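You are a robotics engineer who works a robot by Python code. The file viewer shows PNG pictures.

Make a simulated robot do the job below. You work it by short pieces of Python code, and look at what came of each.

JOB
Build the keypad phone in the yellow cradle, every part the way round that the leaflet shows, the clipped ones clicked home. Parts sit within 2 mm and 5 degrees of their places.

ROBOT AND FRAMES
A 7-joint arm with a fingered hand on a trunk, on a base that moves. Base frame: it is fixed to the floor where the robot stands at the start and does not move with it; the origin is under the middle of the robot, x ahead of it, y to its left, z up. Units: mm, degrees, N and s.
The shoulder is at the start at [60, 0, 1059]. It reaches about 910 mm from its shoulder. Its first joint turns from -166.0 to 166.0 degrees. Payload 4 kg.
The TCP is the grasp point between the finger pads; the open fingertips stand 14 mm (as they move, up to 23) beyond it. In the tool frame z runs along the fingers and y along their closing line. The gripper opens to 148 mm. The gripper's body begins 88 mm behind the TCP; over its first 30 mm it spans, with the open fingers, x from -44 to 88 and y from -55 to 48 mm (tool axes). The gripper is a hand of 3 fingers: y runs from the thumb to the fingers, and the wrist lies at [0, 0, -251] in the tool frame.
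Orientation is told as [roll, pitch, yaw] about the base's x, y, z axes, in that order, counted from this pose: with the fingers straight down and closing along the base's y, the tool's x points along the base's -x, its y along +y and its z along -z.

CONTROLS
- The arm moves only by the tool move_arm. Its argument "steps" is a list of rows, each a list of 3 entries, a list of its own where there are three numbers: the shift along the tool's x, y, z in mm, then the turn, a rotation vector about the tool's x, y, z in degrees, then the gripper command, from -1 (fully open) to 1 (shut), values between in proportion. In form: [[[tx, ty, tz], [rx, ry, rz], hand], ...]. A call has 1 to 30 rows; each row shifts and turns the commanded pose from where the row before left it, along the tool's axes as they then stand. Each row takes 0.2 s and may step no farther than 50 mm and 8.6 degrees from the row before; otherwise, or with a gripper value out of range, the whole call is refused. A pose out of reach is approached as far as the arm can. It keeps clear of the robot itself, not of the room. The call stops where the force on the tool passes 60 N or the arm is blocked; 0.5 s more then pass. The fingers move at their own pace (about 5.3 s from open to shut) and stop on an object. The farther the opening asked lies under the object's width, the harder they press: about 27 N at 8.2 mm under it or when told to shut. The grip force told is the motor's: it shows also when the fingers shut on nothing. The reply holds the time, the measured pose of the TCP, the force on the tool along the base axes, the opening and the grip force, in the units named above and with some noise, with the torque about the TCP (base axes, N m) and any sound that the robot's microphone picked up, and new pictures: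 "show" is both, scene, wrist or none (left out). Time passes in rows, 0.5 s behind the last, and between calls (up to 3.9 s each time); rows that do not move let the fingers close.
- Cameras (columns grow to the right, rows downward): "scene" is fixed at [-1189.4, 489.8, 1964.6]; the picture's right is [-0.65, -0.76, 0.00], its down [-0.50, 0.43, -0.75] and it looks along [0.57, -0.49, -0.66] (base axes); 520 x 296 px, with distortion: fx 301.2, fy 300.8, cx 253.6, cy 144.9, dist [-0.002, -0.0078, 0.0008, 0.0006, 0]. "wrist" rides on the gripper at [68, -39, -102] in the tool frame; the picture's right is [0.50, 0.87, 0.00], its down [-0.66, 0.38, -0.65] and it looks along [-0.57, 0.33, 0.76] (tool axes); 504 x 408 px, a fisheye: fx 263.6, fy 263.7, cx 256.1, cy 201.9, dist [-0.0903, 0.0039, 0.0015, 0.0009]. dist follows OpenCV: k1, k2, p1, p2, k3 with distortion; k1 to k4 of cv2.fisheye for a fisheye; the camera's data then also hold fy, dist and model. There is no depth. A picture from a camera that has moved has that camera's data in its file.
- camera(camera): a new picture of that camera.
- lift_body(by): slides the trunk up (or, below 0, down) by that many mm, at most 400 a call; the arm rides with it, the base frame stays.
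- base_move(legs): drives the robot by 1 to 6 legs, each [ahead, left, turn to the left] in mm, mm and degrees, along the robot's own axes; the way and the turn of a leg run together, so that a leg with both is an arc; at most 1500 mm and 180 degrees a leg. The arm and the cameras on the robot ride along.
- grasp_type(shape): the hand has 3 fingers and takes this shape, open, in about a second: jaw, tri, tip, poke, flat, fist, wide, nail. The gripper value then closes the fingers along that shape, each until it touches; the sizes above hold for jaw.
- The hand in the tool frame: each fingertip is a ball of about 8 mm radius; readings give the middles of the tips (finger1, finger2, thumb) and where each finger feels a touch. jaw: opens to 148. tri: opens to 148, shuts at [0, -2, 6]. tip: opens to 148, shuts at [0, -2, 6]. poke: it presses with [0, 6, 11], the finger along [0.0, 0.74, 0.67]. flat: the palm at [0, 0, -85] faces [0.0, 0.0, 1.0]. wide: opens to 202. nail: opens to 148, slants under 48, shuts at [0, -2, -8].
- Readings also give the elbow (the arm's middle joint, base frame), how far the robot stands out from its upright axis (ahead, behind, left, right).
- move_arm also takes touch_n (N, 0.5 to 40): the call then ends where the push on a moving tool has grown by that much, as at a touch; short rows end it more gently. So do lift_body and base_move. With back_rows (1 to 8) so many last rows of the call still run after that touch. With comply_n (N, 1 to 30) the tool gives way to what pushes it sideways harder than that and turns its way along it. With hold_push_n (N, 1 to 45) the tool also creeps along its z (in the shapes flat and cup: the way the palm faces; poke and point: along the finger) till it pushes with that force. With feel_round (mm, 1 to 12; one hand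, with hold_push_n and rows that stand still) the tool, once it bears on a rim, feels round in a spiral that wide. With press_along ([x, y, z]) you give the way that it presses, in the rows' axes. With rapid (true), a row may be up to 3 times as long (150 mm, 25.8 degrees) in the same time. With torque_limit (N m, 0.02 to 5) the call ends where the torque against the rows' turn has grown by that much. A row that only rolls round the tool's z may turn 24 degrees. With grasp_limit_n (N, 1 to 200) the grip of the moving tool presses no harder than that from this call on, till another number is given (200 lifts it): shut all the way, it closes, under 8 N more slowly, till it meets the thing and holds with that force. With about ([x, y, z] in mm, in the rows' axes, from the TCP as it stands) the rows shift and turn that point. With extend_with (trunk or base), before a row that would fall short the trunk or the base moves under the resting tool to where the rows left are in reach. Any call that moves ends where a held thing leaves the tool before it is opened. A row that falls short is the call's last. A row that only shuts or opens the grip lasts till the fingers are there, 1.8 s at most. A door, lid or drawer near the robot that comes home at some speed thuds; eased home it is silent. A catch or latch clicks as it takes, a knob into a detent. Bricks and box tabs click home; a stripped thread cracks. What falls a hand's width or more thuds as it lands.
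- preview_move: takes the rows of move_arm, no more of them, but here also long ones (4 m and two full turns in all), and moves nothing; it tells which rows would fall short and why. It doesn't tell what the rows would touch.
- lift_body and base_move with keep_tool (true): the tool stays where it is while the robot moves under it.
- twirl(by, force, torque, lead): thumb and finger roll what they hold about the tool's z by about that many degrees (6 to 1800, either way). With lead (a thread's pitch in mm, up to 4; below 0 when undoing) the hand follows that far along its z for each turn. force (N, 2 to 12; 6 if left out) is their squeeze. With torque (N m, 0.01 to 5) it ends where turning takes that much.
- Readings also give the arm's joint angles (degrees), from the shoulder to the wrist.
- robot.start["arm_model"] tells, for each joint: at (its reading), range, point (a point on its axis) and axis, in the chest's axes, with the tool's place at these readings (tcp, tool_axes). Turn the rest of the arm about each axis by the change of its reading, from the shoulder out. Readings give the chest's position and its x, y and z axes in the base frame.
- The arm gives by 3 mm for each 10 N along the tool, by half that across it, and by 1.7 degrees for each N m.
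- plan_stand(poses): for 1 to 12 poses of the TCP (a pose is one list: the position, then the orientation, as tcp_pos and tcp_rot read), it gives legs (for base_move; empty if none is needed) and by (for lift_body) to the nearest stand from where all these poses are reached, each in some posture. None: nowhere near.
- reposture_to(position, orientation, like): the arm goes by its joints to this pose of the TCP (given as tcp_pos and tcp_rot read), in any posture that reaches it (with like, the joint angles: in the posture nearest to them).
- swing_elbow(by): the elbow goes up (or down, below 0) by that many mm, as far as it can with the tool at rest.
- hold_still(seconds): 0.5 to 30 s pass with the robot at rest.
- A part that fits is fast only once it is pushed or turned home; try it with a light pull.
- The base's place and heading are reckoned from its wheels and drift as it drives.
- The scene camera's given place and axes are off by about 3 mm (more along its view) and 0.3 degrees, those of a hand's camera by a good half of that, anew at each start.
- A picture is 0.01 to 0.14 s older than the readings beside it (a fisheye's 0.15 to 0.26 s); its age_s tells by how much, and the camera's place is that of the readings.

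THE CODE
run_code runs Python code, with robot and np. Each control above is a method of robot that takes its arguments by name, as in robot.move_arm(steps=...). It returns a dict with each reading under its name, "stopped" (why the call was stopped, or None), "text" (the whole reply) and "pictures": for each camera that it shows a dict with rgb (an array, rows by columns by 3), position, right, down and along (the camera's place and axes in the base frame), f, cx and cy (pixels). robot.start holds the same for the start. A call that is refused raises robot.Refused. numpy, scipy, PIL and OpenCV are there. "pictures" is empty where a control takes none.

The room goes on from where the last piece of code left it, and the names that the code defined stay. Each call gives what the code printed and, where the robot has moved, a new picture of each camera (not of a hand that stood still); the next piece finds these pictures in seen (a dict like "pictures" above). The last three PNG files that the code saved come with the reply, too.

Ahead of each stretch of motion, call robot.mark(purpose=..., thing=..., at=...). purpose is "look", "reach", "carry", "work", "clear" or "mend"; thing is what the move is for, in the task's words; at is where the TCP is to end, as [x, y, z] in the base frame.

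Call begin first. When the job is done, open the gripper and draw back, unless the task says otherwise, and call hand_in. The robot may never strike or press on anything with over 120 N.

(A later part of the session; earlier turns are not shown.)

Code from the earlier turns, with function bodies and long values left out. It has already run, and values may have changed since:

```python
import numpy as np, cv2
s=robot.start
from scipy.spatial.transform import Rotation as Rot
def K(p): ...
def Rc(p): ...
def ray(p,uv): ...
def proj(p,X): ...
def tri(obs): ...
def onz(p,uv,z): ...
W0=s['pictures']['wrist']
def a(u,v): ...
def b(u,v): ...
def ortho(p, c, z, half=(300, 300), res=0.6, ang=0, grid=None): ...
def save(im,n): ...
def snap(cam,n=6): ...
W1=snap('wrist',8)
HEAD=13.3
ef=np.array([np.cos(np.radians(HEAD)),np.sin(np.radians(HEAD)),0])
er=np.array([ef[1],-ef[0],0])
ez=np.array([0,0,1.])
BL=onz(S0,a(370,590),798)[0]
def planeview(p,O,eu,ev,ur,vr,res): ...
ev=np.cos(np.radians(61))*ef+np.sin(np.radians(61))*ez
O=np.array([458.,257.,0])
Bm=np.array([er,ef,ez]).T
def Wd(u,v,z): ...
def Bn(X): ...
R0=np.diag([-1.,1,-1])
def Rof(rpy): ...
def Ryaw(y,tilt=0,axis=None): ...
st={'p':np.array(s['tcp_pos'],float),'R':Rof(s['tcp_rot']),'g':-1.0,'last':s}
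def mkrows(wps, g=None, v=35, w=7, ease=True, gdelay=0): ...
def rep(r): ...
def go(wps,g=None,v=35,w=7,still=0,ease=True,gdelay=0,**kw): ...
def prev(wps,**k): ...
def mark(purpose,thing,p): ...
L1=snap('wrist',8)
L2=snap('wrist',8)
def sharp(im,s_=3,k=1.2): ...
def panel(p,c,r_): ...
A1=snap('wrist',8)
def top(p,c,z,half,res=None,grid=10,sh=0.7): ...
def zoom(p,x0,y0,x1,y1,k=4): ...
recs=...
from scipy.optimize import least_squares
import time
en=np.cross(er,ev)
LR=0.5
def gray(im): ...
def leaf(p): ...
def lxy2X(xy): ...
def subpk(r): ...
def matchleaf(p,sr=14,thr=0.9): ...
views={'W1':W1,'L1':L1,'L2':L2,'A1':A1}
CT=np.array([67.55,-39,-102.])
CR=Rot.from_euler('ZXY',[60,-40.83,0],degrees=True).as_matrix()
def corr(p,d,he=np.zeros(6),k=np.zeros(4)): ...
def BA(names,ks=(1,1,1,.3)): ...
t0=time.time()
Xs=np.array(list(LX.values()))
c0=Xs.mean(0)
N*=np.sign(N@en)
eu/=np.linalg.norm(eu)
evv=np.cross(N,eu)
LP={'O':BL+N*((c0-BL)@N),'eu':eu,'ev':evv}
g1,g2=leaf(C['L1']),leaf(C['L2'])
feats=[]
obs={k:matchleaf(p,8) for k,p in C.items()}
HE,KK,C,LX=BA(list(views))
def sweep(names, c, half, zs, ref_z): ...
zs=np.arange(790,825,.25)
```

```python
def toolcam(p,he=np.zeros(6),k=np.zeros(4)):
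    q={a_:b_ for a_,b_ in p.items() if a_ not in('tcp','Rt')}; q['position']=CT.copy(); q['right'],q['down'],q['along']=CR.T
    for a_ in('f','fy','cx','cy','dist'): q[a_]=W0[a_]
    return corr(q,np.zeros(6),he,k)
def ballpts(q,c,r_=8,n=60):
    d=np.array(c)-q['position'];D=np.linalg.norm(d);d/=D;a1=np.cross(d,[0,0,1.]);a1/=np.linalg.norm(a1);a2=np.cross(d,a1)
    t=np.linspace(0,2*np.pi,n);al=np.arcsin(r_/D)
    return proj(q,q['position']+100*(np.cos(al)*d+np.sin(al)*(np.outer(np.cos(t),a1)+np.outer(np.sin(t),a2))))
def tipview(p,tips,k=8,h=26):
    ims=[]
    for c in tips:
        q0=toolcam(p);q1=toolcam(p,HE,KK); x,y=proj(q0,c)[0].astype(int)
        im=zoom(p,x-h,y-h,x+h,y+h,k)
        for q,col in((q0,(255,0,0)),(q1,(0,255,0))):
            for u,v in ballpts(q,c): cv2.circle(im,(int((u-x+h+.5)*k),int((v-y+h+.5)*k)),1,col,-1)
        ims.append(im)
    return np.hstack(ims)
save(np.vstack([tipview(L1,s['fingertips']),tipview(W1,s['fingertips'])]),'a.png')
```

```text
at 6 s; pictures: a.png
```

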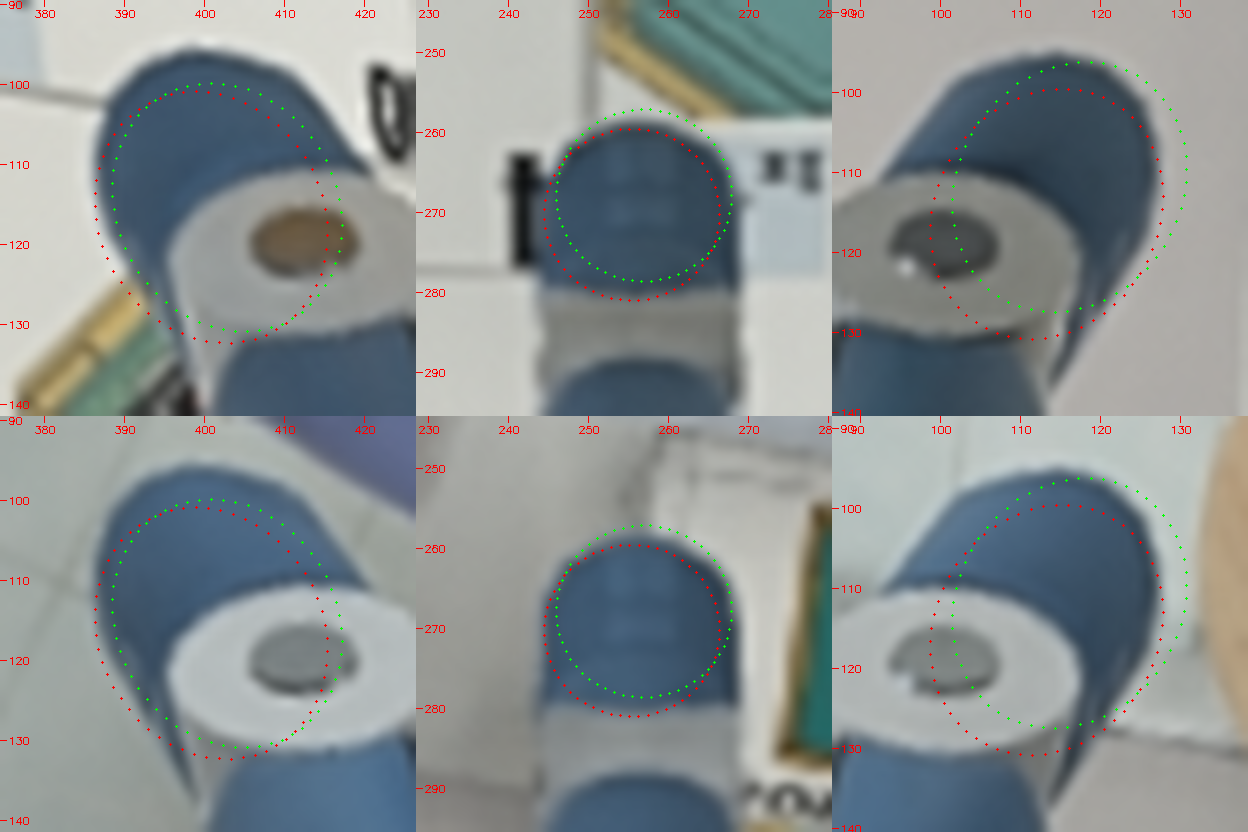

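```python
from scipy.ndimage import map_coordinates, gaussian_filter1d
MN=np.array([0.5,np.sqrt(3)/2,0])
def symres(he,k):
    q=toolcam(W1,he,k)
    X=onz(q,[256.6,270],6)[0]; r1=X@MN/0.3
    A=onz(q,[412.7,120],-14)[0];B=onz(q,[100.5,119.2],-14)[0]
    return np.r_[r1,(A-2*(A@MN)*MN-B)[:2]/0.7]
def BA(names,ks=(1,1,1,.3),verbose=True):
    ids=[i for i in range(len(feats)) if sum(i in obs[n] for n in names)>=2]; ix={i:j for j,i in enumerate(ids)}; nv=len(names)
    OB=[(np.array([ix[i] for i in obs[n] if i in ix],int),np.array([obs[n][i] for i in obs[n] if i in ix])) for n in names]
    def unpack(x):
        he=x[:6];k=x[6:10];pl=x[10:13];d=x[13:13+6*nv].reshape(nv,6)
        cams=[corr(views[n],d[j],he,k) for j,n in enumerate(names)]
        N=en-pl[1]/200*er-pl[2]/150*ev; N0=BL+er*210+ev*150+en*pl[0]
        A=np.zeros((len(ids),3));wsum=np.zeros(len(ids))
        for c,(I,UV) in zip(cams,OB):
            if not len(I): continue
            dd=ray(c,UV);t=((N0-c['position'])@N)/(dd@N);w=abs(dd@N)/t**2
            A[I]+=(c['position']+dd*t[:,None])*w[:,None];wsum[I]+=w
        return he,k,pl,d,cams,A/wsum[:,None]
    def res(x):
        he,k,pl,d,cams,X=unpack(x)
        e=np.concatenate([(proj(c,X[I])-UV).ravel()/0.3 for c,(I,UV) in zip(cams,OB) if len(I)])
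        e=np.sign(e)*np.sqrt(np.log1p(e**2))
        return np.r_[e,he[:3]/1.2,he[3:]/.17,k/np.array(ks),(d[:,:3]/.6).ravel(),(d[:,3:]/.12).ravel(),symres(he,k)]
    x0=np.zeros(13+6*nv);x0[10:13]=[8.7,0,-2.1];x0[:6]=HE;x0[6:10]=KK
    for j,n in enumerate(names):
        if n in DD: x0[13+6*j:19+6*j]=DD[n]
    o=least_squares(res,x0,max_nfev=40)
    he,k,pl,d,cams,X=unpack(o.x); sd=np.sqrt(np.diag(np.linalg.inv(o.jac.T@o.jac)))
    print('he',he,'+-',sd[:6],'\nk',k,'+-',sd[6:10],'pl',pl)
    for n,c,dd,(I,UV) in zip(names,cams,d,OB):
        DD[n]=dd
        if verbose: print(n,len(I),dd,np.round(np.median(np.linalg.norm(proj(c,X[I])-UV,axis=1)),2) if len(I) else '')
    return he,k,dict(zip(names,cams)),dict(zip(ids,X))
DD={}
HE,KK,C,LX=BA(list(views))
def outline(m,step=2.0,trim=1.5):
    # returns parameter samples (fixed count by nominal sizes)
    S=[]
    w,l,r_=m['w'],m['l'],m['r']
    for side,L_ in((0,l),(1,w),(2,l),(3,w)):
        h=L_/2-r_-(trim if r_<1 else 0)
        if h>0.5:
            for t in np.linspace(-h,h,max(int(2*h/step),2)): S.append((side,t/(L_/2-r_),0))
        if r_>=1:
            n=max(int(r_*1.57/step*1.5),2)
            for t in (np.arange(n)+.5)/n: S.append((side,1,t*90))
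    return np.array(S)
def mpts(m,S):
    w,l,r_=m['w'],m['l'],m['r']; side=S[:,0]; a_=np.radians(side*90)
    n0=np.c_[np.cos(a_),np.sin(a_)]; t0=np.c_[-np.sin(a_),np.cos(a_)]
    hn=np.where(side%2==0,w,l)/2-r_; ht=np.where(side%2==0,l,w)/2-r_
    b_=a_+np.radians(S[:,2]); n=np.c_[np.cos(b_),np.sin(b_)]
    P=n0*hn[:,None]+t0*(ht*S[:,1])[:,None]+n*r_
    y=np.radians(m['yaw']); R=np.array([[np.cos(y),-np.sin(y)],[np.sin(y),np.cos(y)]])
    return P@R.T+[m['u'],m['v']],n@R.T
def sil(m,S,p,vis=None):
    P,n=mpts(m,S); cb=Bn(p['position'])
    if vis is None: vis=((cb[:2]-P)*n).sum(1)*(-1 if m.get('hole') else 1)>0
    z=m['z']-vis*m.get('h',0)+(P[:,0]-m['u'])*np.radians(m.get('su',0))+(P[:,1]-m['v'])*np.radians(m.get('sv',0))
    X=O+np.c_[P,z]@Bm.T; T=np.c_[-n[:,1],n[:,0],0*z]@Bm.T
    return X,T,np.c_[n,0*z]@Bm.T,vis
CH={'teal':np.array([-1,.6,.4]),'lum':np.array([.3,.5,.2]),'dark':-np.array([.3,.5,.2]),'yellow':np.array([.5,.3,-.8]),'green':np.array([-.7,.3,-.3]),'pink':np.array([.6,-1,0]),'orange':np.array([.7,0,-1]),'nr':np.array([-1.,0,0]),'nb':np.array([0,0,-1.])}
def edges(p,X,T,Nn,ch,sr=3,ming=4):
    uv=proj(p,X); t=proj(p,X+T*.1)-uv; t/=np.linalg.norm(t,axis=1,keepdims=True); n=np.c_[t[:,1],-t[:,0]]
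    n*=np.sign(((proj(p,X+Nn*.1)-uv)*n).sum(1))[:,None]
    im=p['rgb']@(CH[ch] if isinstance(ch,str) else ch); ss=np.arange(-sr-1.5,sr+1.51,.25); pr=0
    for o in(-1,0,1):
        Q=uv[:,None]+n[:,None]*ss[None,:,None]+t[:,None]*o*.8
        pr=pr+map_coordinates(im,[Q[...,1],Q[...,0]],order=1,mode='nearest')/3
    g=-gaussian_filter1d(pr,2.5,axis=1,order=1)*4
    j=np.argmax(g[:,6:-6],1)+6; I=np.arange(len(j)); y0,y1,y2=g[I,j-1],g[I,j],g[I,j+1]
    d=ss[j]+.25*np.clip((y0-y2)/(2*(y0-2*y1+y2)-1e-9),-1,1)
    ok=(y1>ming)&(y1>=y0)&(y1>=y2)&(uv[:,0]>4)&(uv[:,0]<499)&(uv[:,1]>4)&(uv[:,1]<400)&(np.hypot(uv[:,0]-256,uv[:,1]-202)<262)
    if 'mask' in p: ok&=p['mask'][np.clip(uv[:,1].astype(int),0,407),np.clip(uv[:,0].astype(int),0,503)]==0
    return uv+n*d[:,None],n,ok
def fit(m,cams,ch,free=('u','v','yaw'),srs=(5,2.5,1.5),sel=None,show=None,step=2.0,ming=4):
    m=dict(m); S=outline(m,step)
    if sel is not None: S=S[sel(S)]
    for f in free: m.setdefault(f,0.)
    for sr in srs:
        E=[]
        for p in cams:
            X,T,Nn,vis=sil(m,S,p); E.append(edges(p,X,T,Nn,ch,sr,ming)+(vis,))
        def res(x):
            mm={**m,**dict(zip(free,x))}
            if m.get('round'): mm['w']=mm['l']=2*mm['r']
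            return np.concatenate([((proj(p,sil(mm,S,p,vis)[0])-e)*n).sum(1)[ok] for p,(e,n,ok,vis) in zip(cams,E)]+[(x-x0)*.02])
        x0=np.array([m[f] for f in free],float)
        o=least_squares(res,x0,loss='cauchy',f_scale=.3 if sr<3 else 1); m.update(zip(free,map(float,o.x)))
        if m.get('round'): m['w']=m['l']=2*m['r']
    sd=np.sqrt(np.diag(np.linalg.inv(o.jac.T@o.jac)))*.5
    print(' '.join('%s=%.2f(%.2f)'%(f,m[f],e) for f,e in zip(free,sd)),'n',len(o.fun),'med %.2f'%np.median(abs(o.fun)))
    if show:
        ims=[]
        for p,(e,n,ok,vis) in zip(cams,E):
            uv=proj(p,sil(m,S,p)[0]); x0,y0=np.clip(uv.min(0)-12,0,[480,380]).astype(int); x1,y1=np.clip(uv.max(0)+12,20,[504,408]).astype(int)
            k=int(np.clip((1000 if len(cams)==1 else 700)//max(x1-x0,y1-y0),2,12)); im=zoom(p,x0,y0,x1,y1,k)
            for (u,v),o_ in zip(uv,ok): cv2.circle(im,(int((u-x0+.5)*k),int((v-y0+.5)*k)),1,(255,0,0) if o_ else (0,0,255),-1)
            ims.append(im)
        H=max(i.shape[0] for i in ims); save(np.hstack([np.pad(i,((0,H-i.shape[0]),(0,4),(0,0))) for i in ims]),show)
    return m
shell=fit(dict(u=-84,v=8,yaw=8,w=46,l=108,r=8,z=808,h=6),[C['A1'],C['L1'],C['W1']],'nr',('u','v','yaw','w','l','r','z'),show='a.png',ming=15)
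```

```text
he [-0.94 -0.36 -0.66 -0.28  0.14 -0.1 ] +- [0.76 0.6  1.03 0.12 0.11 0.1 ] 
k [ 0.26 -0.01  0.34 -0.14] +- [0.56 0.42 0.38 0.11] pl [ 8.53  0.24 -2.45]
W1 59 [-0.09 -0.25  0.21 -0.02 -0.03  0.03] 0.12
L1 158 [-0.53  0.36  0.23 -0.17  0.11  0.07] 0.06
L2 151 [ 0.32 -0.85 -0.5  -0.07  0.01  0.12] 0.06
A1 57 [ 0.3   0.73  0.05  0.31 -0.1  -0.15] 0.08
u=-84.55(0.09) v=7.75(0.11) yaw=9.53(0.11) w=47.10(0.14) l=111.84(0.24) r=7.82(0.42) z=808.84(0.30) n 239 med 0.12
at 6 s; pictures: a.png
```

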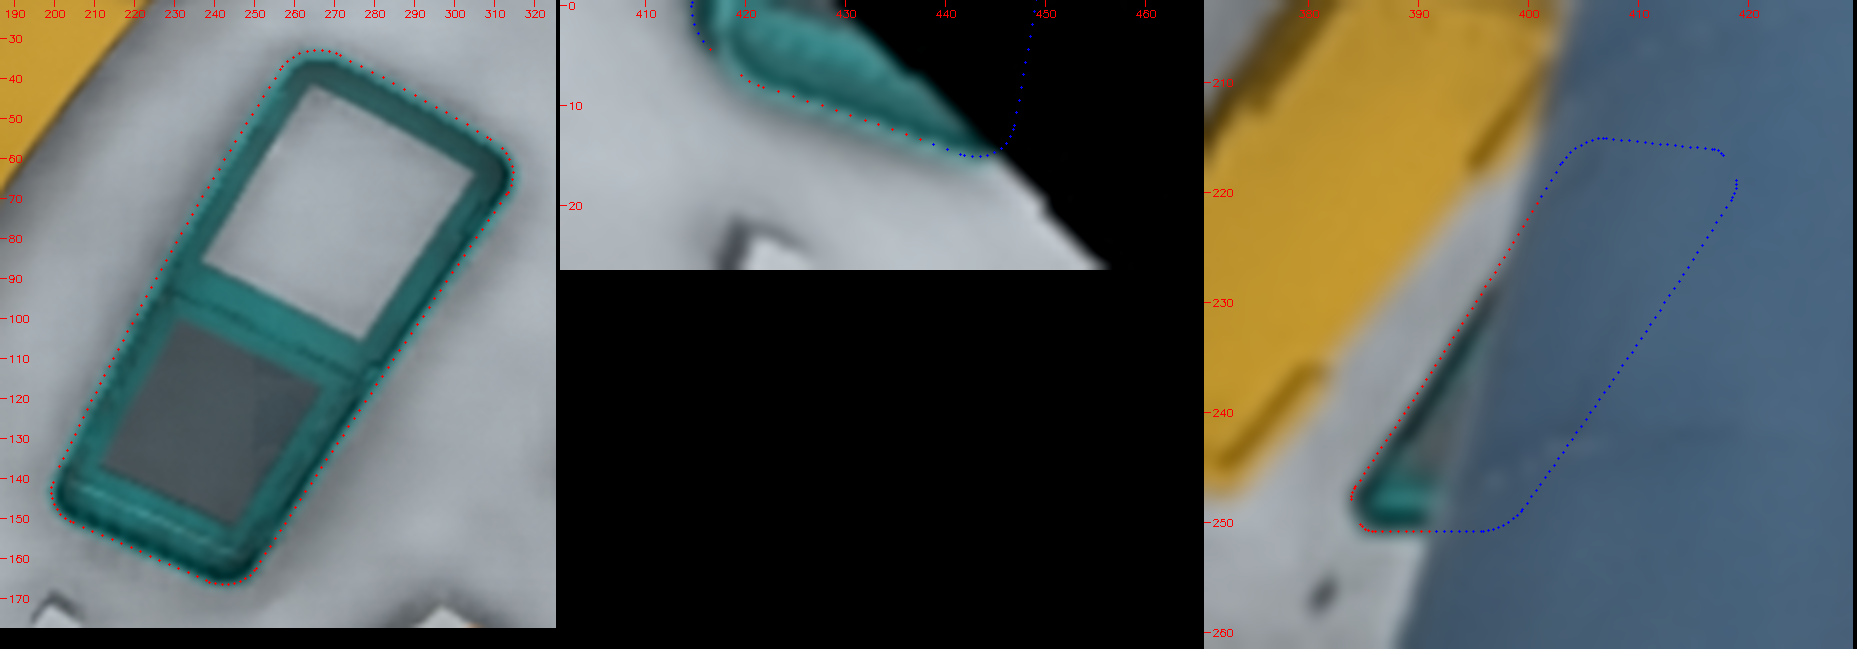

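```python
def G(w): return float(np.clip(1-w/74.,-1,1))
def r2(y): y=np.radians(y); return np.array([[np.cos(y),-np.sin(y)],[np.sin(y),np.cos(y)]])
def locate(name,n=8):
    p=snap('wrist',n); r=st['last']; p['tcp']=np.array(r['tcp_pos'],float); p['Rt']=Rof(r['tcp_rot']); p['tips']=np.array(r['fingertips']); p['cmd']=(st['p'].copy(),st['R'].copy())
    views[name]=p; d=np.zeros(6)
    for sr in(12,5):
        o=matchleaf(corr(p,d,HE,KK),sr); I=[i for i in o if i in LX]
        if len(I)<4: break
        X=np.array([LX[i] for i in I]);UV=np.array([o[i] for i in I])
        def res(d):
            e=(proj(corr(p,d,HE,KK),X)-UV).ravel()/.3
            return np.r_[np.sign(e)*np.sqrt(np.log1p(e**2)),d[:3]/.7,d[3:]/.15]
        d=least_squares(res,d).x
    obs[name]=o; DD[name]=d; C[name]=corr(p,d,HE,KK)
    print(name,'n',len(I),'d',d,'err',np.median(np.linalg.norm(proj(C[name],X)-UV,axis=1)).round(2) if len(I)>=4 else None)
    return C[name]
mark('reach','front shell',Wd(-94.9,6,825))
r=robot.grasp_type(shape='nail'); rep(r)
r=go([(Wd(-94.9,6,850),Ryaw(9.5))],g=G(88),v=8,still=3)
A2=locate('A2')
shell=fit(shell,[C['A1'],C['A2']],'nr',('u','v','yaw','w','l','r','z','h'),show='a.png',ming=15)
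```

```text
t 6.9 stop None | tcp [-91.66  13.04 895.9 ] rot [-0.2  0.   8.3] F [-0.39  0.09 -0.1 ] w 147.9 gf 0.1
    wrist_torque: [-0.03, 0.0, -0.01]
    fingertips: [[70.8, 41.5, 5.5], [-71.2, 40.6, 6.7], [0.0, -81.5, 6.6]]
    joint angles: [-45.4, 38.5, -5.1, 86.3, 3.7, 55.5, -72.2]
t 8.9 stop None | tcp [-94.76   5.14 848.7 ] rot [-0.2  0.1  9.3] F [-0.08  0.94 -0.2 ] w 87.7 gf 0.1
    mean force: [0.12, -0.06, 0.35]
    wrist_torque: [-0.01, 0.0, -0.01]
    fingertips: [[45.2, 25.5, 5.6], [-44.8, 25.2, 6.0], [0.3, -51.8, 6.7]]
    joint angles: [-45.5, 41.9, -4.2, 89.3, 3.4, 49.2, -72.4]
    joints allow a turn about the tool's z of: [280.0, -140.0]
A2 n 25 d [ 0.18  0.88 -0.53 -0.05  0.1   0.26] err 0.1
u=-84.32(0.15) v=7.50(0.24) yaw=9.47(0.07) w=46.80(0.22) l=111.35(0.51) r=7.53(0.31) z=809.71(0.65) h=4.95(2.36) n 315 med 0.17
at 9 s; pictures: scene, wrist, a.png
```

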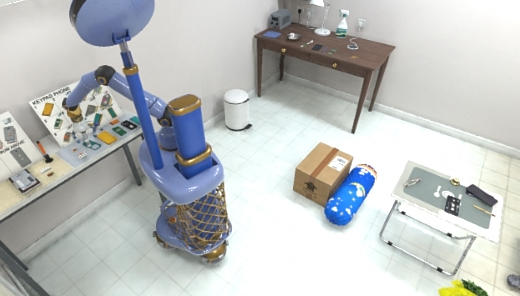

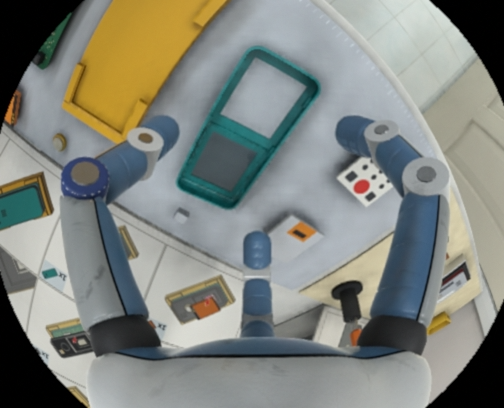

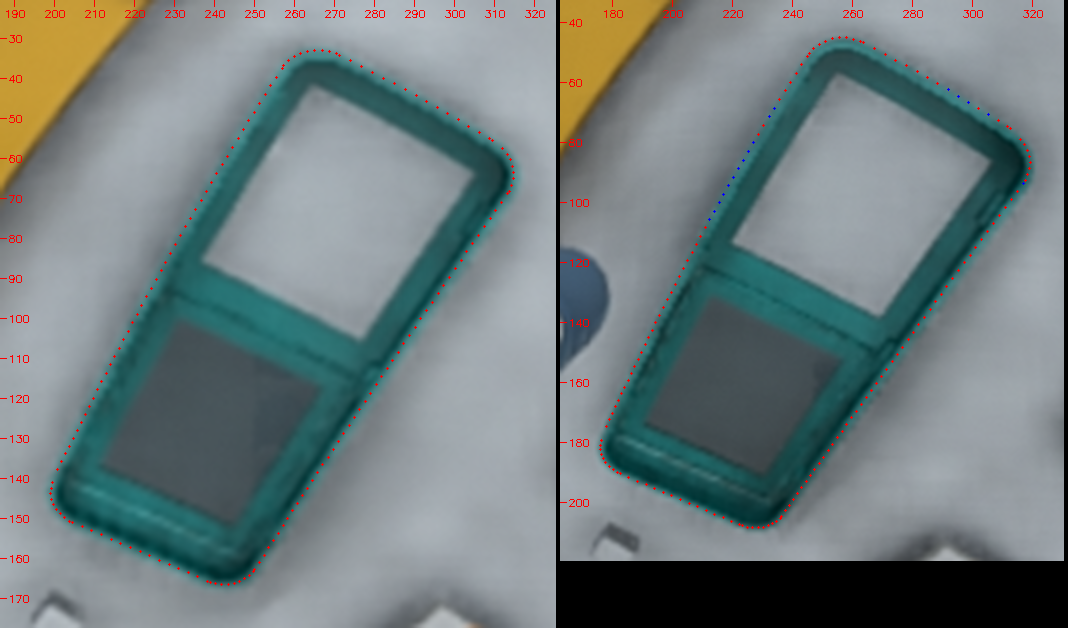

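```python
save(zoom(C['A2'],40,0,240,165,6),'a.png')
save(np.vstack([np.hstack([top(C[n],(8,0),z,(40,60),res=0.2,grid=10) for n in ('W1','A1','A2')]) for z in(815,)]),'b.png')
save(top(C['A2'],(-84,8),803.5,(40,68),grid=10),'c.png')
```

```text
at 9 s; pictures: a.png, b.png, c.png
```

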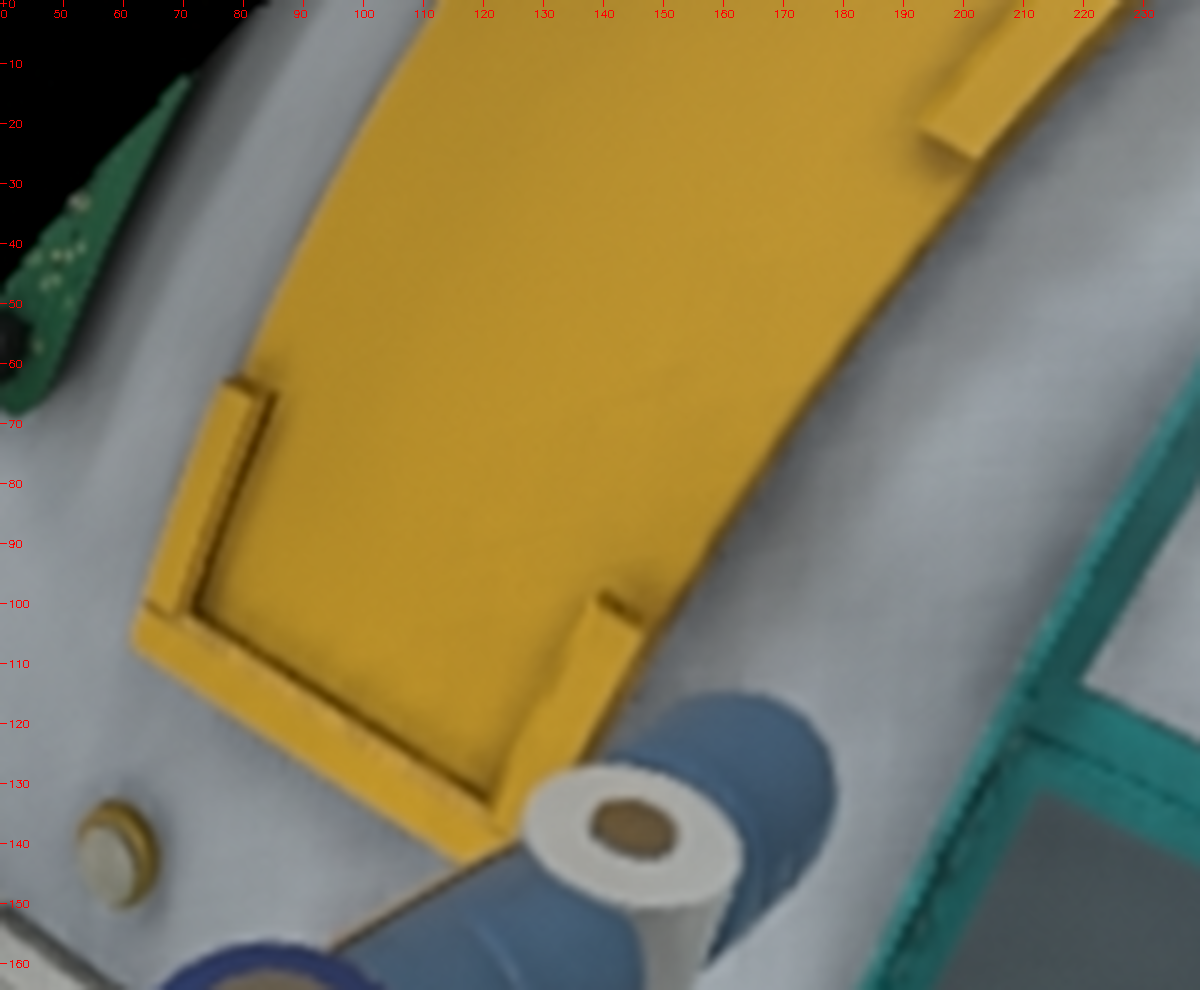

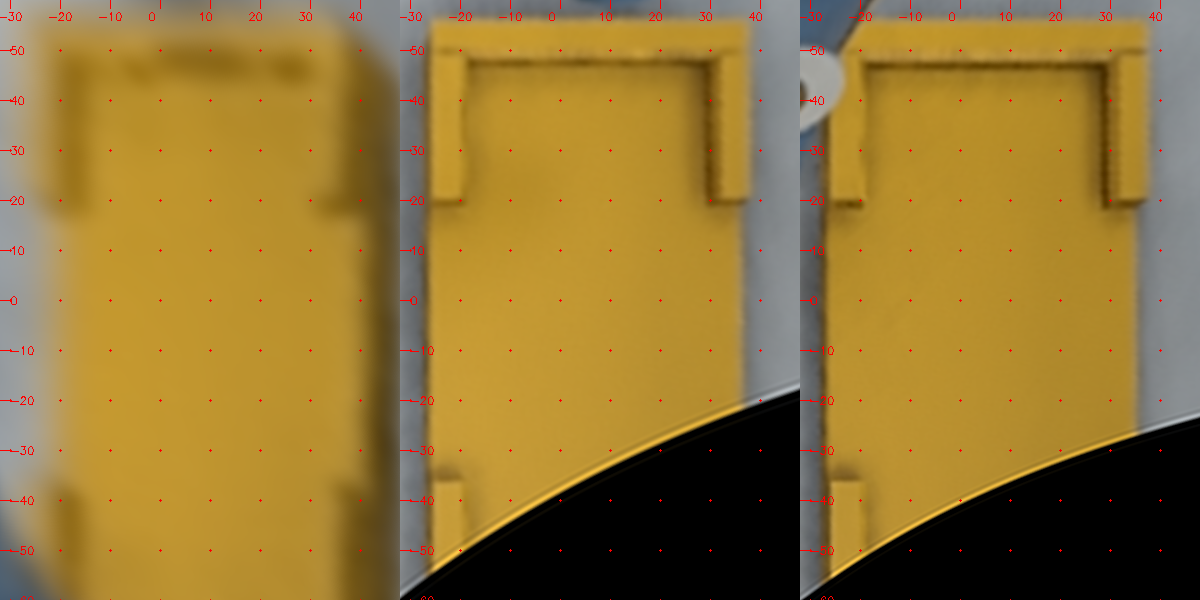

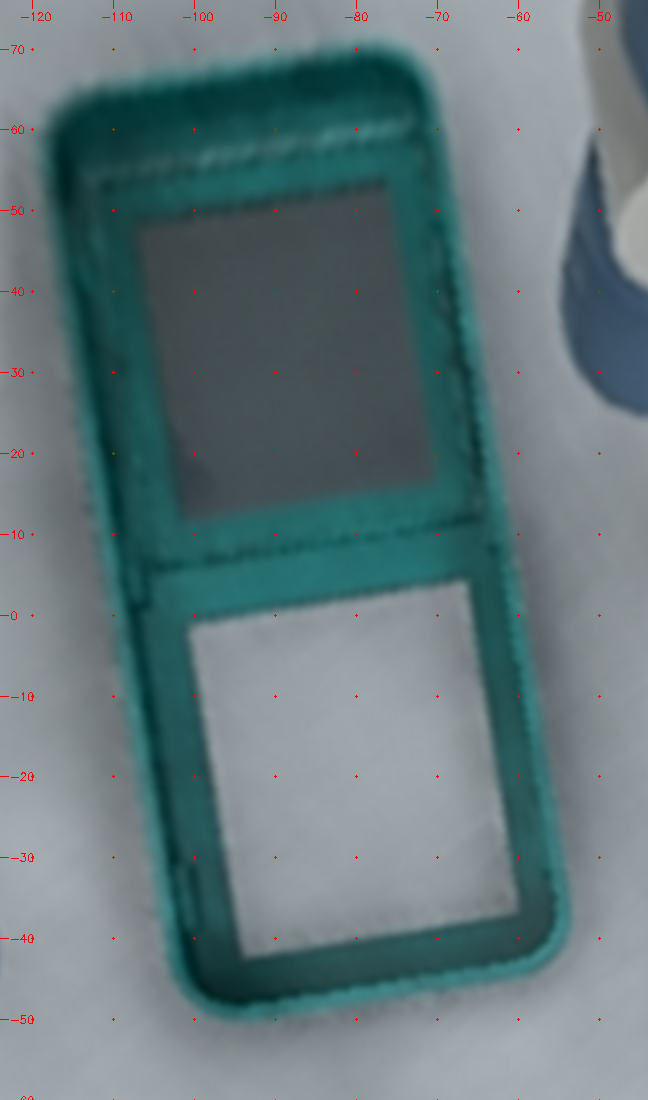

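```python
mark('reach','front shell',Wd(-94.7,6,817))
r=go([(Wd(-94.7,6,823),None)],v=10)
r=go([(Wd(-94.7,6,813),None)],v=1.2,touch_n=2,ease=False)
A3=locate('A3')
shell=fit(shell,[C['A1'],C['A2'],C['A3']],'nr',('u','v','yaw','w','l','r','z'),show='a.png',ming=15)
```

```text
t 10.1 stop None | tcp [-94.24   6.45 822.  ] rot [-0.1  0.   9.7] F [ 0.03 -0.31  2.  ] w 87.8 gf 0.0
    wrist_torque: [0.01, 0.03, 0.01]
    fingertips: [[45.2, 25.5, 5.6], [-44.8, 25.2, 6.0], [0.3, -51.8, 6.7]]
    joint angles: [-45.1, 44.5, -3.6, 90.1, 3.4, 45.4, -72.8]
    joints allow a turn about the tool's z of: [280.0, -140.0]
t 11.8 stop stopped in row 6: the force on the tool changed by as much as was asked; the commanded pose now lies on the row's line, as far along as the tool got | tcp [-95.1    5.42 817.4 ] rot [0.  0.  9.7] F [0. 0. 1.] w 87.8 gf 0.1
    wrist_torque: [0.01, 0.01, -0.03]
    fingertips: [[45.2, 25.5, 5.6], [-44.8, 25.2, 6.0], [0.3, -51.8, 6.7]]
    touch: [[46.2, 26.7, 14.5], -, -]
    joint angles: [-44.9, 44.9, -3.4, 90.2, 3.4, 45.0, -72.9]
    joints allow a turn about the tool's z of: [280.0, -140.0]
    stopped in row 6: the force on the tool changed by as much as was asked; the commanded pose now lies on the row's line, as far along as the tool got
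A3 n 19 d [ 0.15  1.27 -0.52  0.01  0.1   0.24] err 0.1
u=-84.51(0.10) v=7.85(0.15) yaw=9.46(0.06) w=46.97(0.14) l=111.93(0.29) r=7.71(0.30) z=808.82(0.33) n 412 med 0.18
at 12 s; pictures: scene, wrist, a.png
```

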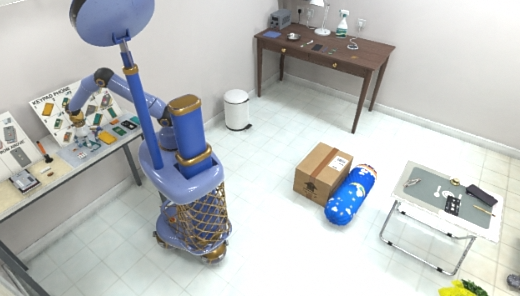

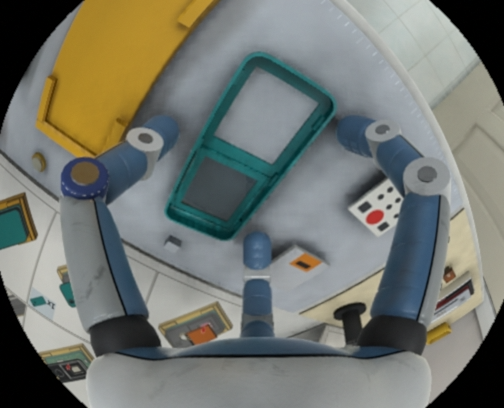

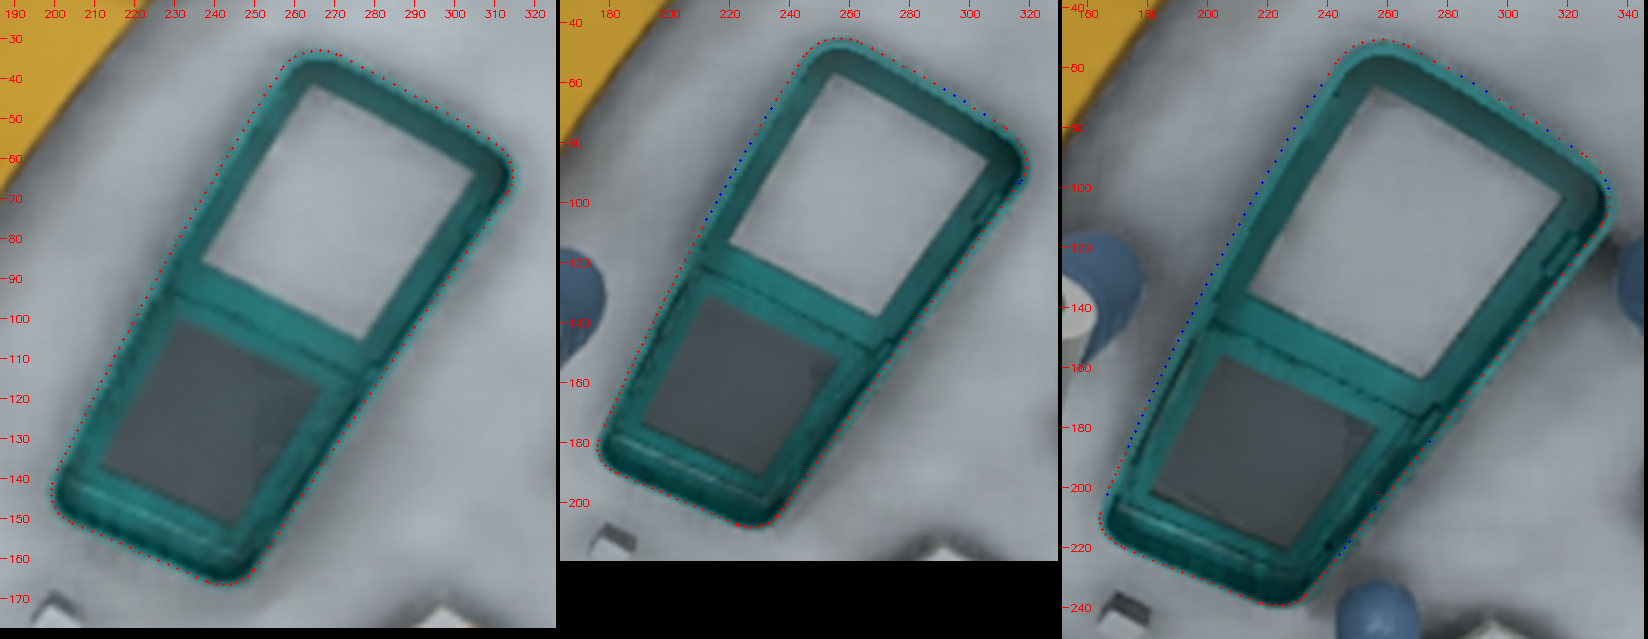

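```python
import re
st['p']=Wd(-94.7,6,817); st['R']=Ryaw(9.5)
def run(rows,**kw):
    assert len(rows)<=30,len(rows)
    P=[st['p'].copy()];Rs=[st['R'].copy()]
    for t,w_,g in rows:
        P.append(P[-1]+Rs[-1]@np.array(t,float)); Rs.append(Rs[-1]@Rot.from_rotvec(np.radians(w_)).as_matrix())
    r=robot.move_arm(steps=rows,**kw)
    st['p'],st['R'],st['g']=P[-1],Rs[-1],rows[-1][2]
    m=np.array(r['tcp_pos'],float)
    if r['stopped']:
        k=re.search(r'row (\d+)',r['stopped'])
        if k:
            k=int(k.group(1)); d=P[k]-P[k-1]; f=(m-P[k-1])@d/(d@d) if d@d>1e-9 else 1
            st['p']=P[k-1]+d*min(f,1); st['R']=Rs[k]; st['g']=rows[k-1][2]
        else: st['p']=m
    if 'hold_push_n' in kw:
        z=st['R'][:,2]; st['p']=st['p']+z*((m-st['p'])@z+0.3*kw['hold_push_n'])
    rep(r); print('    cmd',Bn(st['p'])); return r
def go(wps,g=None,v=35,w=7,still=0,ease=True,gdelay=0,**kw):
    rows,p,R=mkrows(wps,g,v,w,ease,gdelay)
    gg=rows[-1][2] if g is None else g
    return run(rows+[[[0,0,0],[0,0,0],float(gg)]]*still,**kw)
def rep(r):
    st['last']=r
    print('t',r.get('time_s'),'| tcp',Bn(r['tcp_pos']),'rot',np.array(r['tcp_rot'])-[0,0,HEAD],'F',np.array(r['wrist_force'])@Bm,'w',r['width'],'gf',r['grip_force'])
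    skip=('time_s','tcp_pos','tcp_rot','wrist_force','width','grip_force','elbow','trunk travel','robot x','stands out','chest','shape','joint')
    for l in r['text'].split('\n'):
        if not l.startswith(skip): print('   ',l)
r=go([(Wd(-94.7,6,817.5),None)],g=1,still=5,grasp_limit_n=6)
A4=locate('A4')
sh4=fit(shell,[A4],'nr',('u','v','yaw','z'),show='a.png',ming=12)
```

```text
t 16.4 | tcp [-95.22   5.35 817.4 ] rot [ 0.  -0.1  9.7] F [-0.38 -0.73 -0.2 ] w 0.0 gf 2.6
    mean force: [-0.1, -0.12, 0.14]
    wrist_torque: [0.02, -0.01, -0.01]
    fingertips: [[5.2, 2.7, -6.5], [-5.8, 3.2, -6.8], [-0.4, -8.1, -8.0]]
    cmd [-94.7   6.  817.5]
A4 n 22 d [-0.14  1.31 -0.15 -0.12  0.01  0.32] err 0.12
u=-84.67(0.09) v=7.99(0.11) yaw=9.41(0.14) z=808.80(0.14) n 103 med 0.17
at 16 s; pictures: scene, wrist, a.png
```

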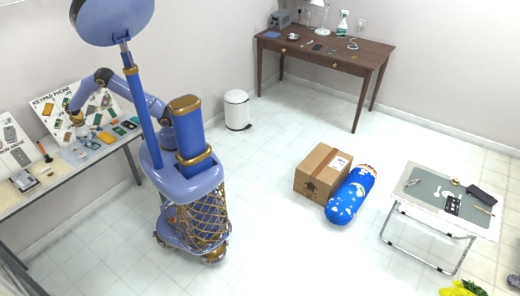

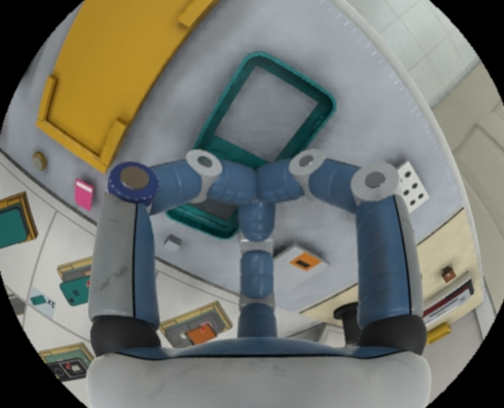

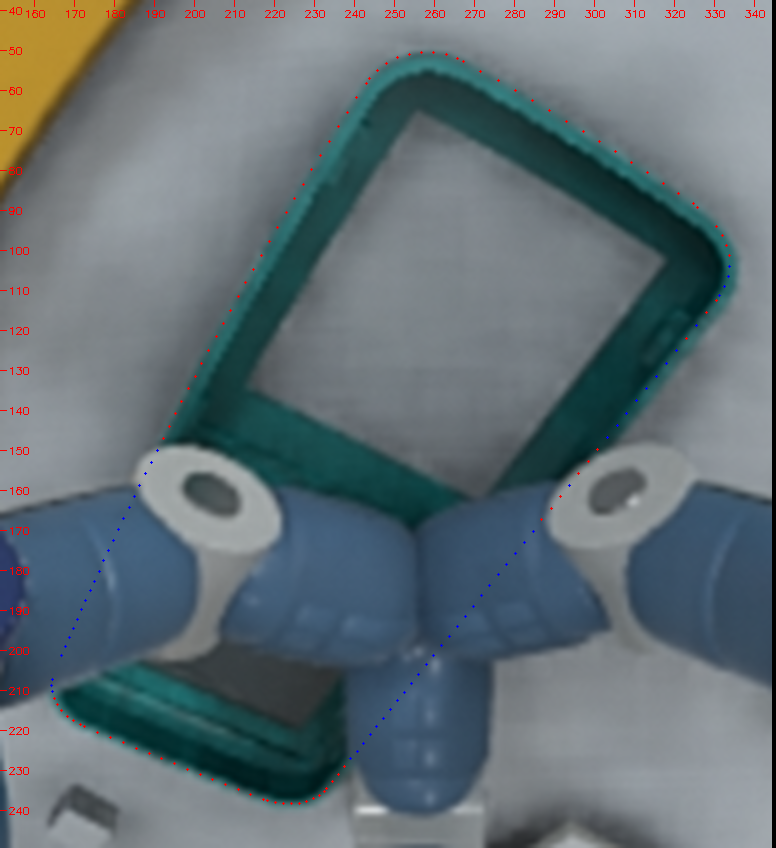

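```python
mark('mend','front shell',Wd(-94.7,6,817.5))
r=go([(Wd(-94.7,6,836),None)],v=10)
r=robot.grasp_type(shape='tip'); rep(r); st['g']=-1.
r=go([(Wd(-94.7,6,830),None)],g=G(86),v=0.8,ease=False,grasp_limit_n=8)
r=go([(Wd(-94.7,6,822),None)],v=5)
```

```text
t 17.5 | tcp [-94.78   6.79 838.2 ] rot [ 0.  -0.1  9.7] F [ 0.5  -0.94  0.1 ] w 0.0 gf 3.3
    wrist_torque: [0.04, 0.02, 0.04]
    fingertips: [[5.2, 2.7, -6.5], [-5.8, 2.9, -8.7], [-0.4, -8.1, -8.0]]
    cmd [-94.7   6.  836. ]
t 18.4 | tcp [-94.78   6.79 838.  ] rot [-0.1 -0.1  9.7] F [-0.46  0.21 -0.2 ] w 137.2 gf 0.0
    wrist_torque: [0.02, 0.0, 0.0]
    fingertips: [[68.9, 38.9, 6.7], [-69.4, 39.6, 6.4], [-0.2, -77.3, 6.9]]
t 21.9 | tcp [-94.18   5.41 830.  ] rot [ 0.  -0.1  9.7] F [-0.53 -0.08 -0.4 ] w 85.9 gf 0.0
    wrist_torque: [0.01, -0.01, 0.0]
    fingertips: [[44.3, 25.5, 6.1], [-44.0, 25.3, 6.6], [-0.3, -50.2, 5.5]]
    cmd [-94.7   6.  830. ]
t 22.7 | tcp [-94.48   5.89 822.  ] rot [-0.1  0.   9.7] F [-0.26 -0.25  0.2 ] w 85.9 gf 0.0
    wrist_torque: [-0.03, -0.01, 0.02]
    fingertips: [[44.3, 25.5, 6.1], [-44.0, 25.3, 6.6], [-0.3, -50.2, 5.5]]
    cmd [-94.7   6.  822. ]
at 23 s; pictures: scene, wrist
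```

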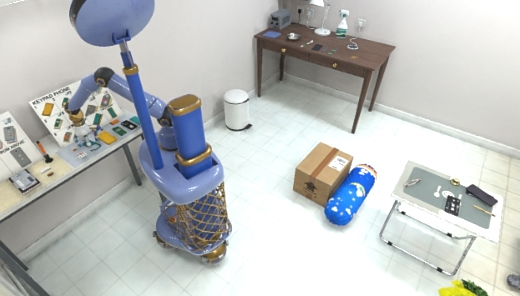

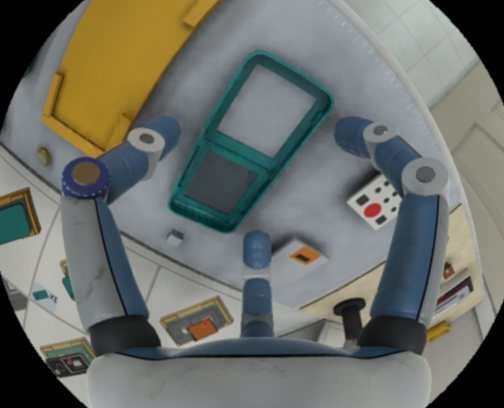

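```python
mark('reach','front shell',Wd(-94.7,6,817.5))
r=go([(Wd(-94.7,6,817.6),None)],v=2.5)
r=go([(st['p'],None)],g=G(56),still=2,grasp_limit_n=6)
A4=locate('A4')
sh4=fit(shell,[A4],'nr',('u','v','yaw','z'),show='a.png',ming=12)
```

```text
t 23.6 | tcp [-94.67   7.27 818.3 ] rot [ 0.  -0.1  9.7] F [ 0.07 -0.12  0.6 ] w 85.9 gf 0.0
    wrist_torque: [0.0, 0.0, -0.01]
    fingertips: [[44.3, 25.5, 6.1], [-44.0, 25.3, 6.6], [-0.3, -50.2, 5.5]]
    cmd [-94.7   6.  817.6]
t 24.8 | tcp [-94.9   6.3 820.9] rot [ 0.  -0.1  9.7] F [0.09 0.8  2.3 ] w 59.8 gf 4.6
    mean force: [0.06, 0.04, 0.62]
    wrist_torque: [0.02, -0.02, 0.0]
    fingertips: [[28.5, 19.4, 4.9], [-29.9, 17.5, 6.1], [-0.2, -39.5, 6.0]]
    touch: [[29.4, 14.9, 9.1], [-29.7, 13.5, 9.2], [-0.5, -33.8, 9.3]]
    cmd [-94.7   6.  817.6]
A4 n 21 d [-0.14  0.65 -1.27 -0.1   0.2   0.19] err 0.14
u=-85.62(0.08) v=7.83(0.10) yaw=10.12(0.11) z=809.03(0.14) n 116 med 0.21
at 25 s; pictures: scene, wrist, a.png
```

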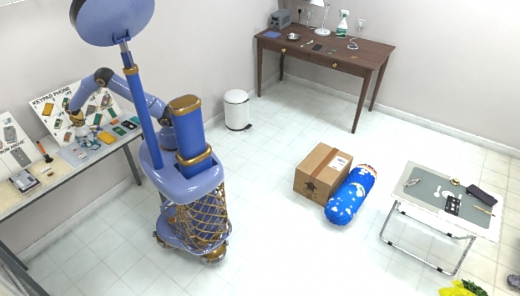

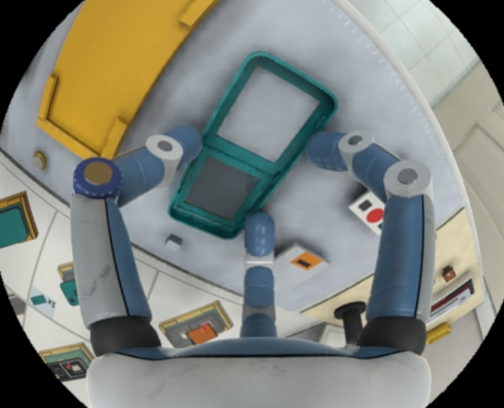

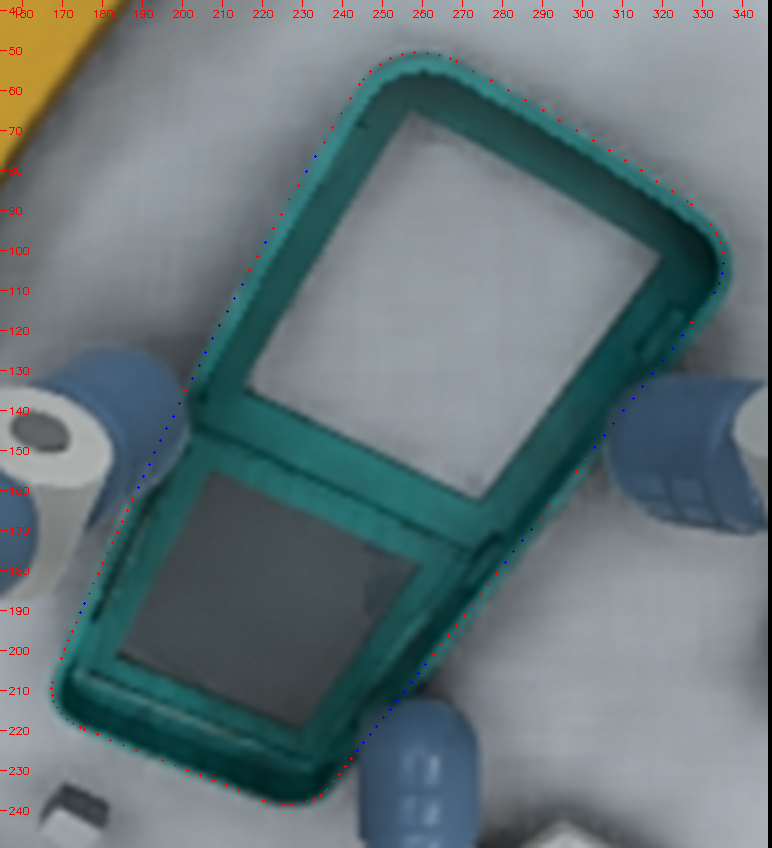

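```python
def corr(p,d,he=np.zeros(6),k=np.zeros(4)):
    q=dict(p); R=Rc(p); U,_,Vt=np.linalg.svd(R); R=U@Vt
    pos=p['position']
    if 'cmd' in p: pos=(p['position']+p['tcp']+p['cmd'][0]+2*p['Rt']@CT)/3
    elif 'tcp' in p: pos=0.5*(p['position']+p['tcp']+p['Rt']@CT)
    q['position']=pos+d[:3]+R@CR.T@he[:3]
    R=Rot.from_rotvec(np.radians(d[3:])).as_matrix()@R@Rot.from_rotvec(np.radians(he[3:])).as_matrix()
    q['right'],q['down'],q['along']=R.T
    q['f']=p['f']+k[0];q['fy']=p['fy']+k[0];q['cx']=p['cx']+k[1];q['cy']=p['cy']+k[2];q['dist']=p['dist']+np.array([k[3]*0.01,0,0,0])
    return q
def vtcp(q):
    tc=toolcam(W1,HE,KK); R=Rc(q)@Rc(tc).T
    return Bn(q['position']-R@tc['position']),Rot.from_matrix(R@R0).as_euler('xyz',degrees=True)-[0,0,HEAD]
for n in('A2','A3','A4'): print(n,*vtcp(C[n]),Bn(C[n]['cmd'][0]),Bn(views[n]['position']-views[n]['Rt']@CT))
mark('carry','front shell',Wd(-3.2,-8.1,829))
r=go([(Wd(-94,6,832),None),(Wd(-80,4,845),Ryaw(8)),(Wd(-15,-6.5,845),Ryaw(0.5)),(Wd(-3.2,-8.1,838),Ryaw(-0.6))],v=14)
A5=locate('A5'); print(*vtcp(A5))
sh5=fit({**shell,'u':6.1,'v':-7.9,'yaw':0,'z':829.4},[A5],'nr',('u','v','yaw','z'),show='a.png',ming=12)
save(top(A5,(6,-8),815,(55,80)),'b.png')
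```

```text
A2 [-96.1    5.05 848.31] [-0.2   0.25  9.53] [-94.9   6.  850. ] [-95.44   5.14 849.35]
A3 [-96.27   5.17 817.29] [ 0.01 -0.08  9.93] [-95.1    5.42 817.4 ] [-94.46   4.19 818.  ]
A4 [-96.17   5.86 818.61] [-0.02 -0.04  9.93] [-94.7   6.  817.6] [-95.75   5.99 819.02]
t 25.8 | tcp [-80.29   3.77 844.6 ] rot [ 0.1 -0.4  8.2] F [0.56 0.18 0.5 ] w 54.4 gf 0.0
    wrist_torque: [0.03, 0.0, -0.01]
    fingertips: [[30.2, 17.7, 5.8], [-29.9, 18.2, 5.8], [0.6, -35.6, 6.4]]
    stopped in row 4: the held thing left the tool; the commanded pose is now the measured one
    cmd [-80.14   4.   843.72]
A5 n 1 d [-0.26  0.06 -0.07 -0.01  0.02  0.03] err None
[-80.51   3.16 844.13] [ 0.11 -0.24  8.22]
u=13.13(1.62) v=6.28(2.74) yaw=5.11(1.86) z=820.39(2.37) n 28 med 0.24
at 26 s; pictures: scene, wrist, a.png, b.png
```

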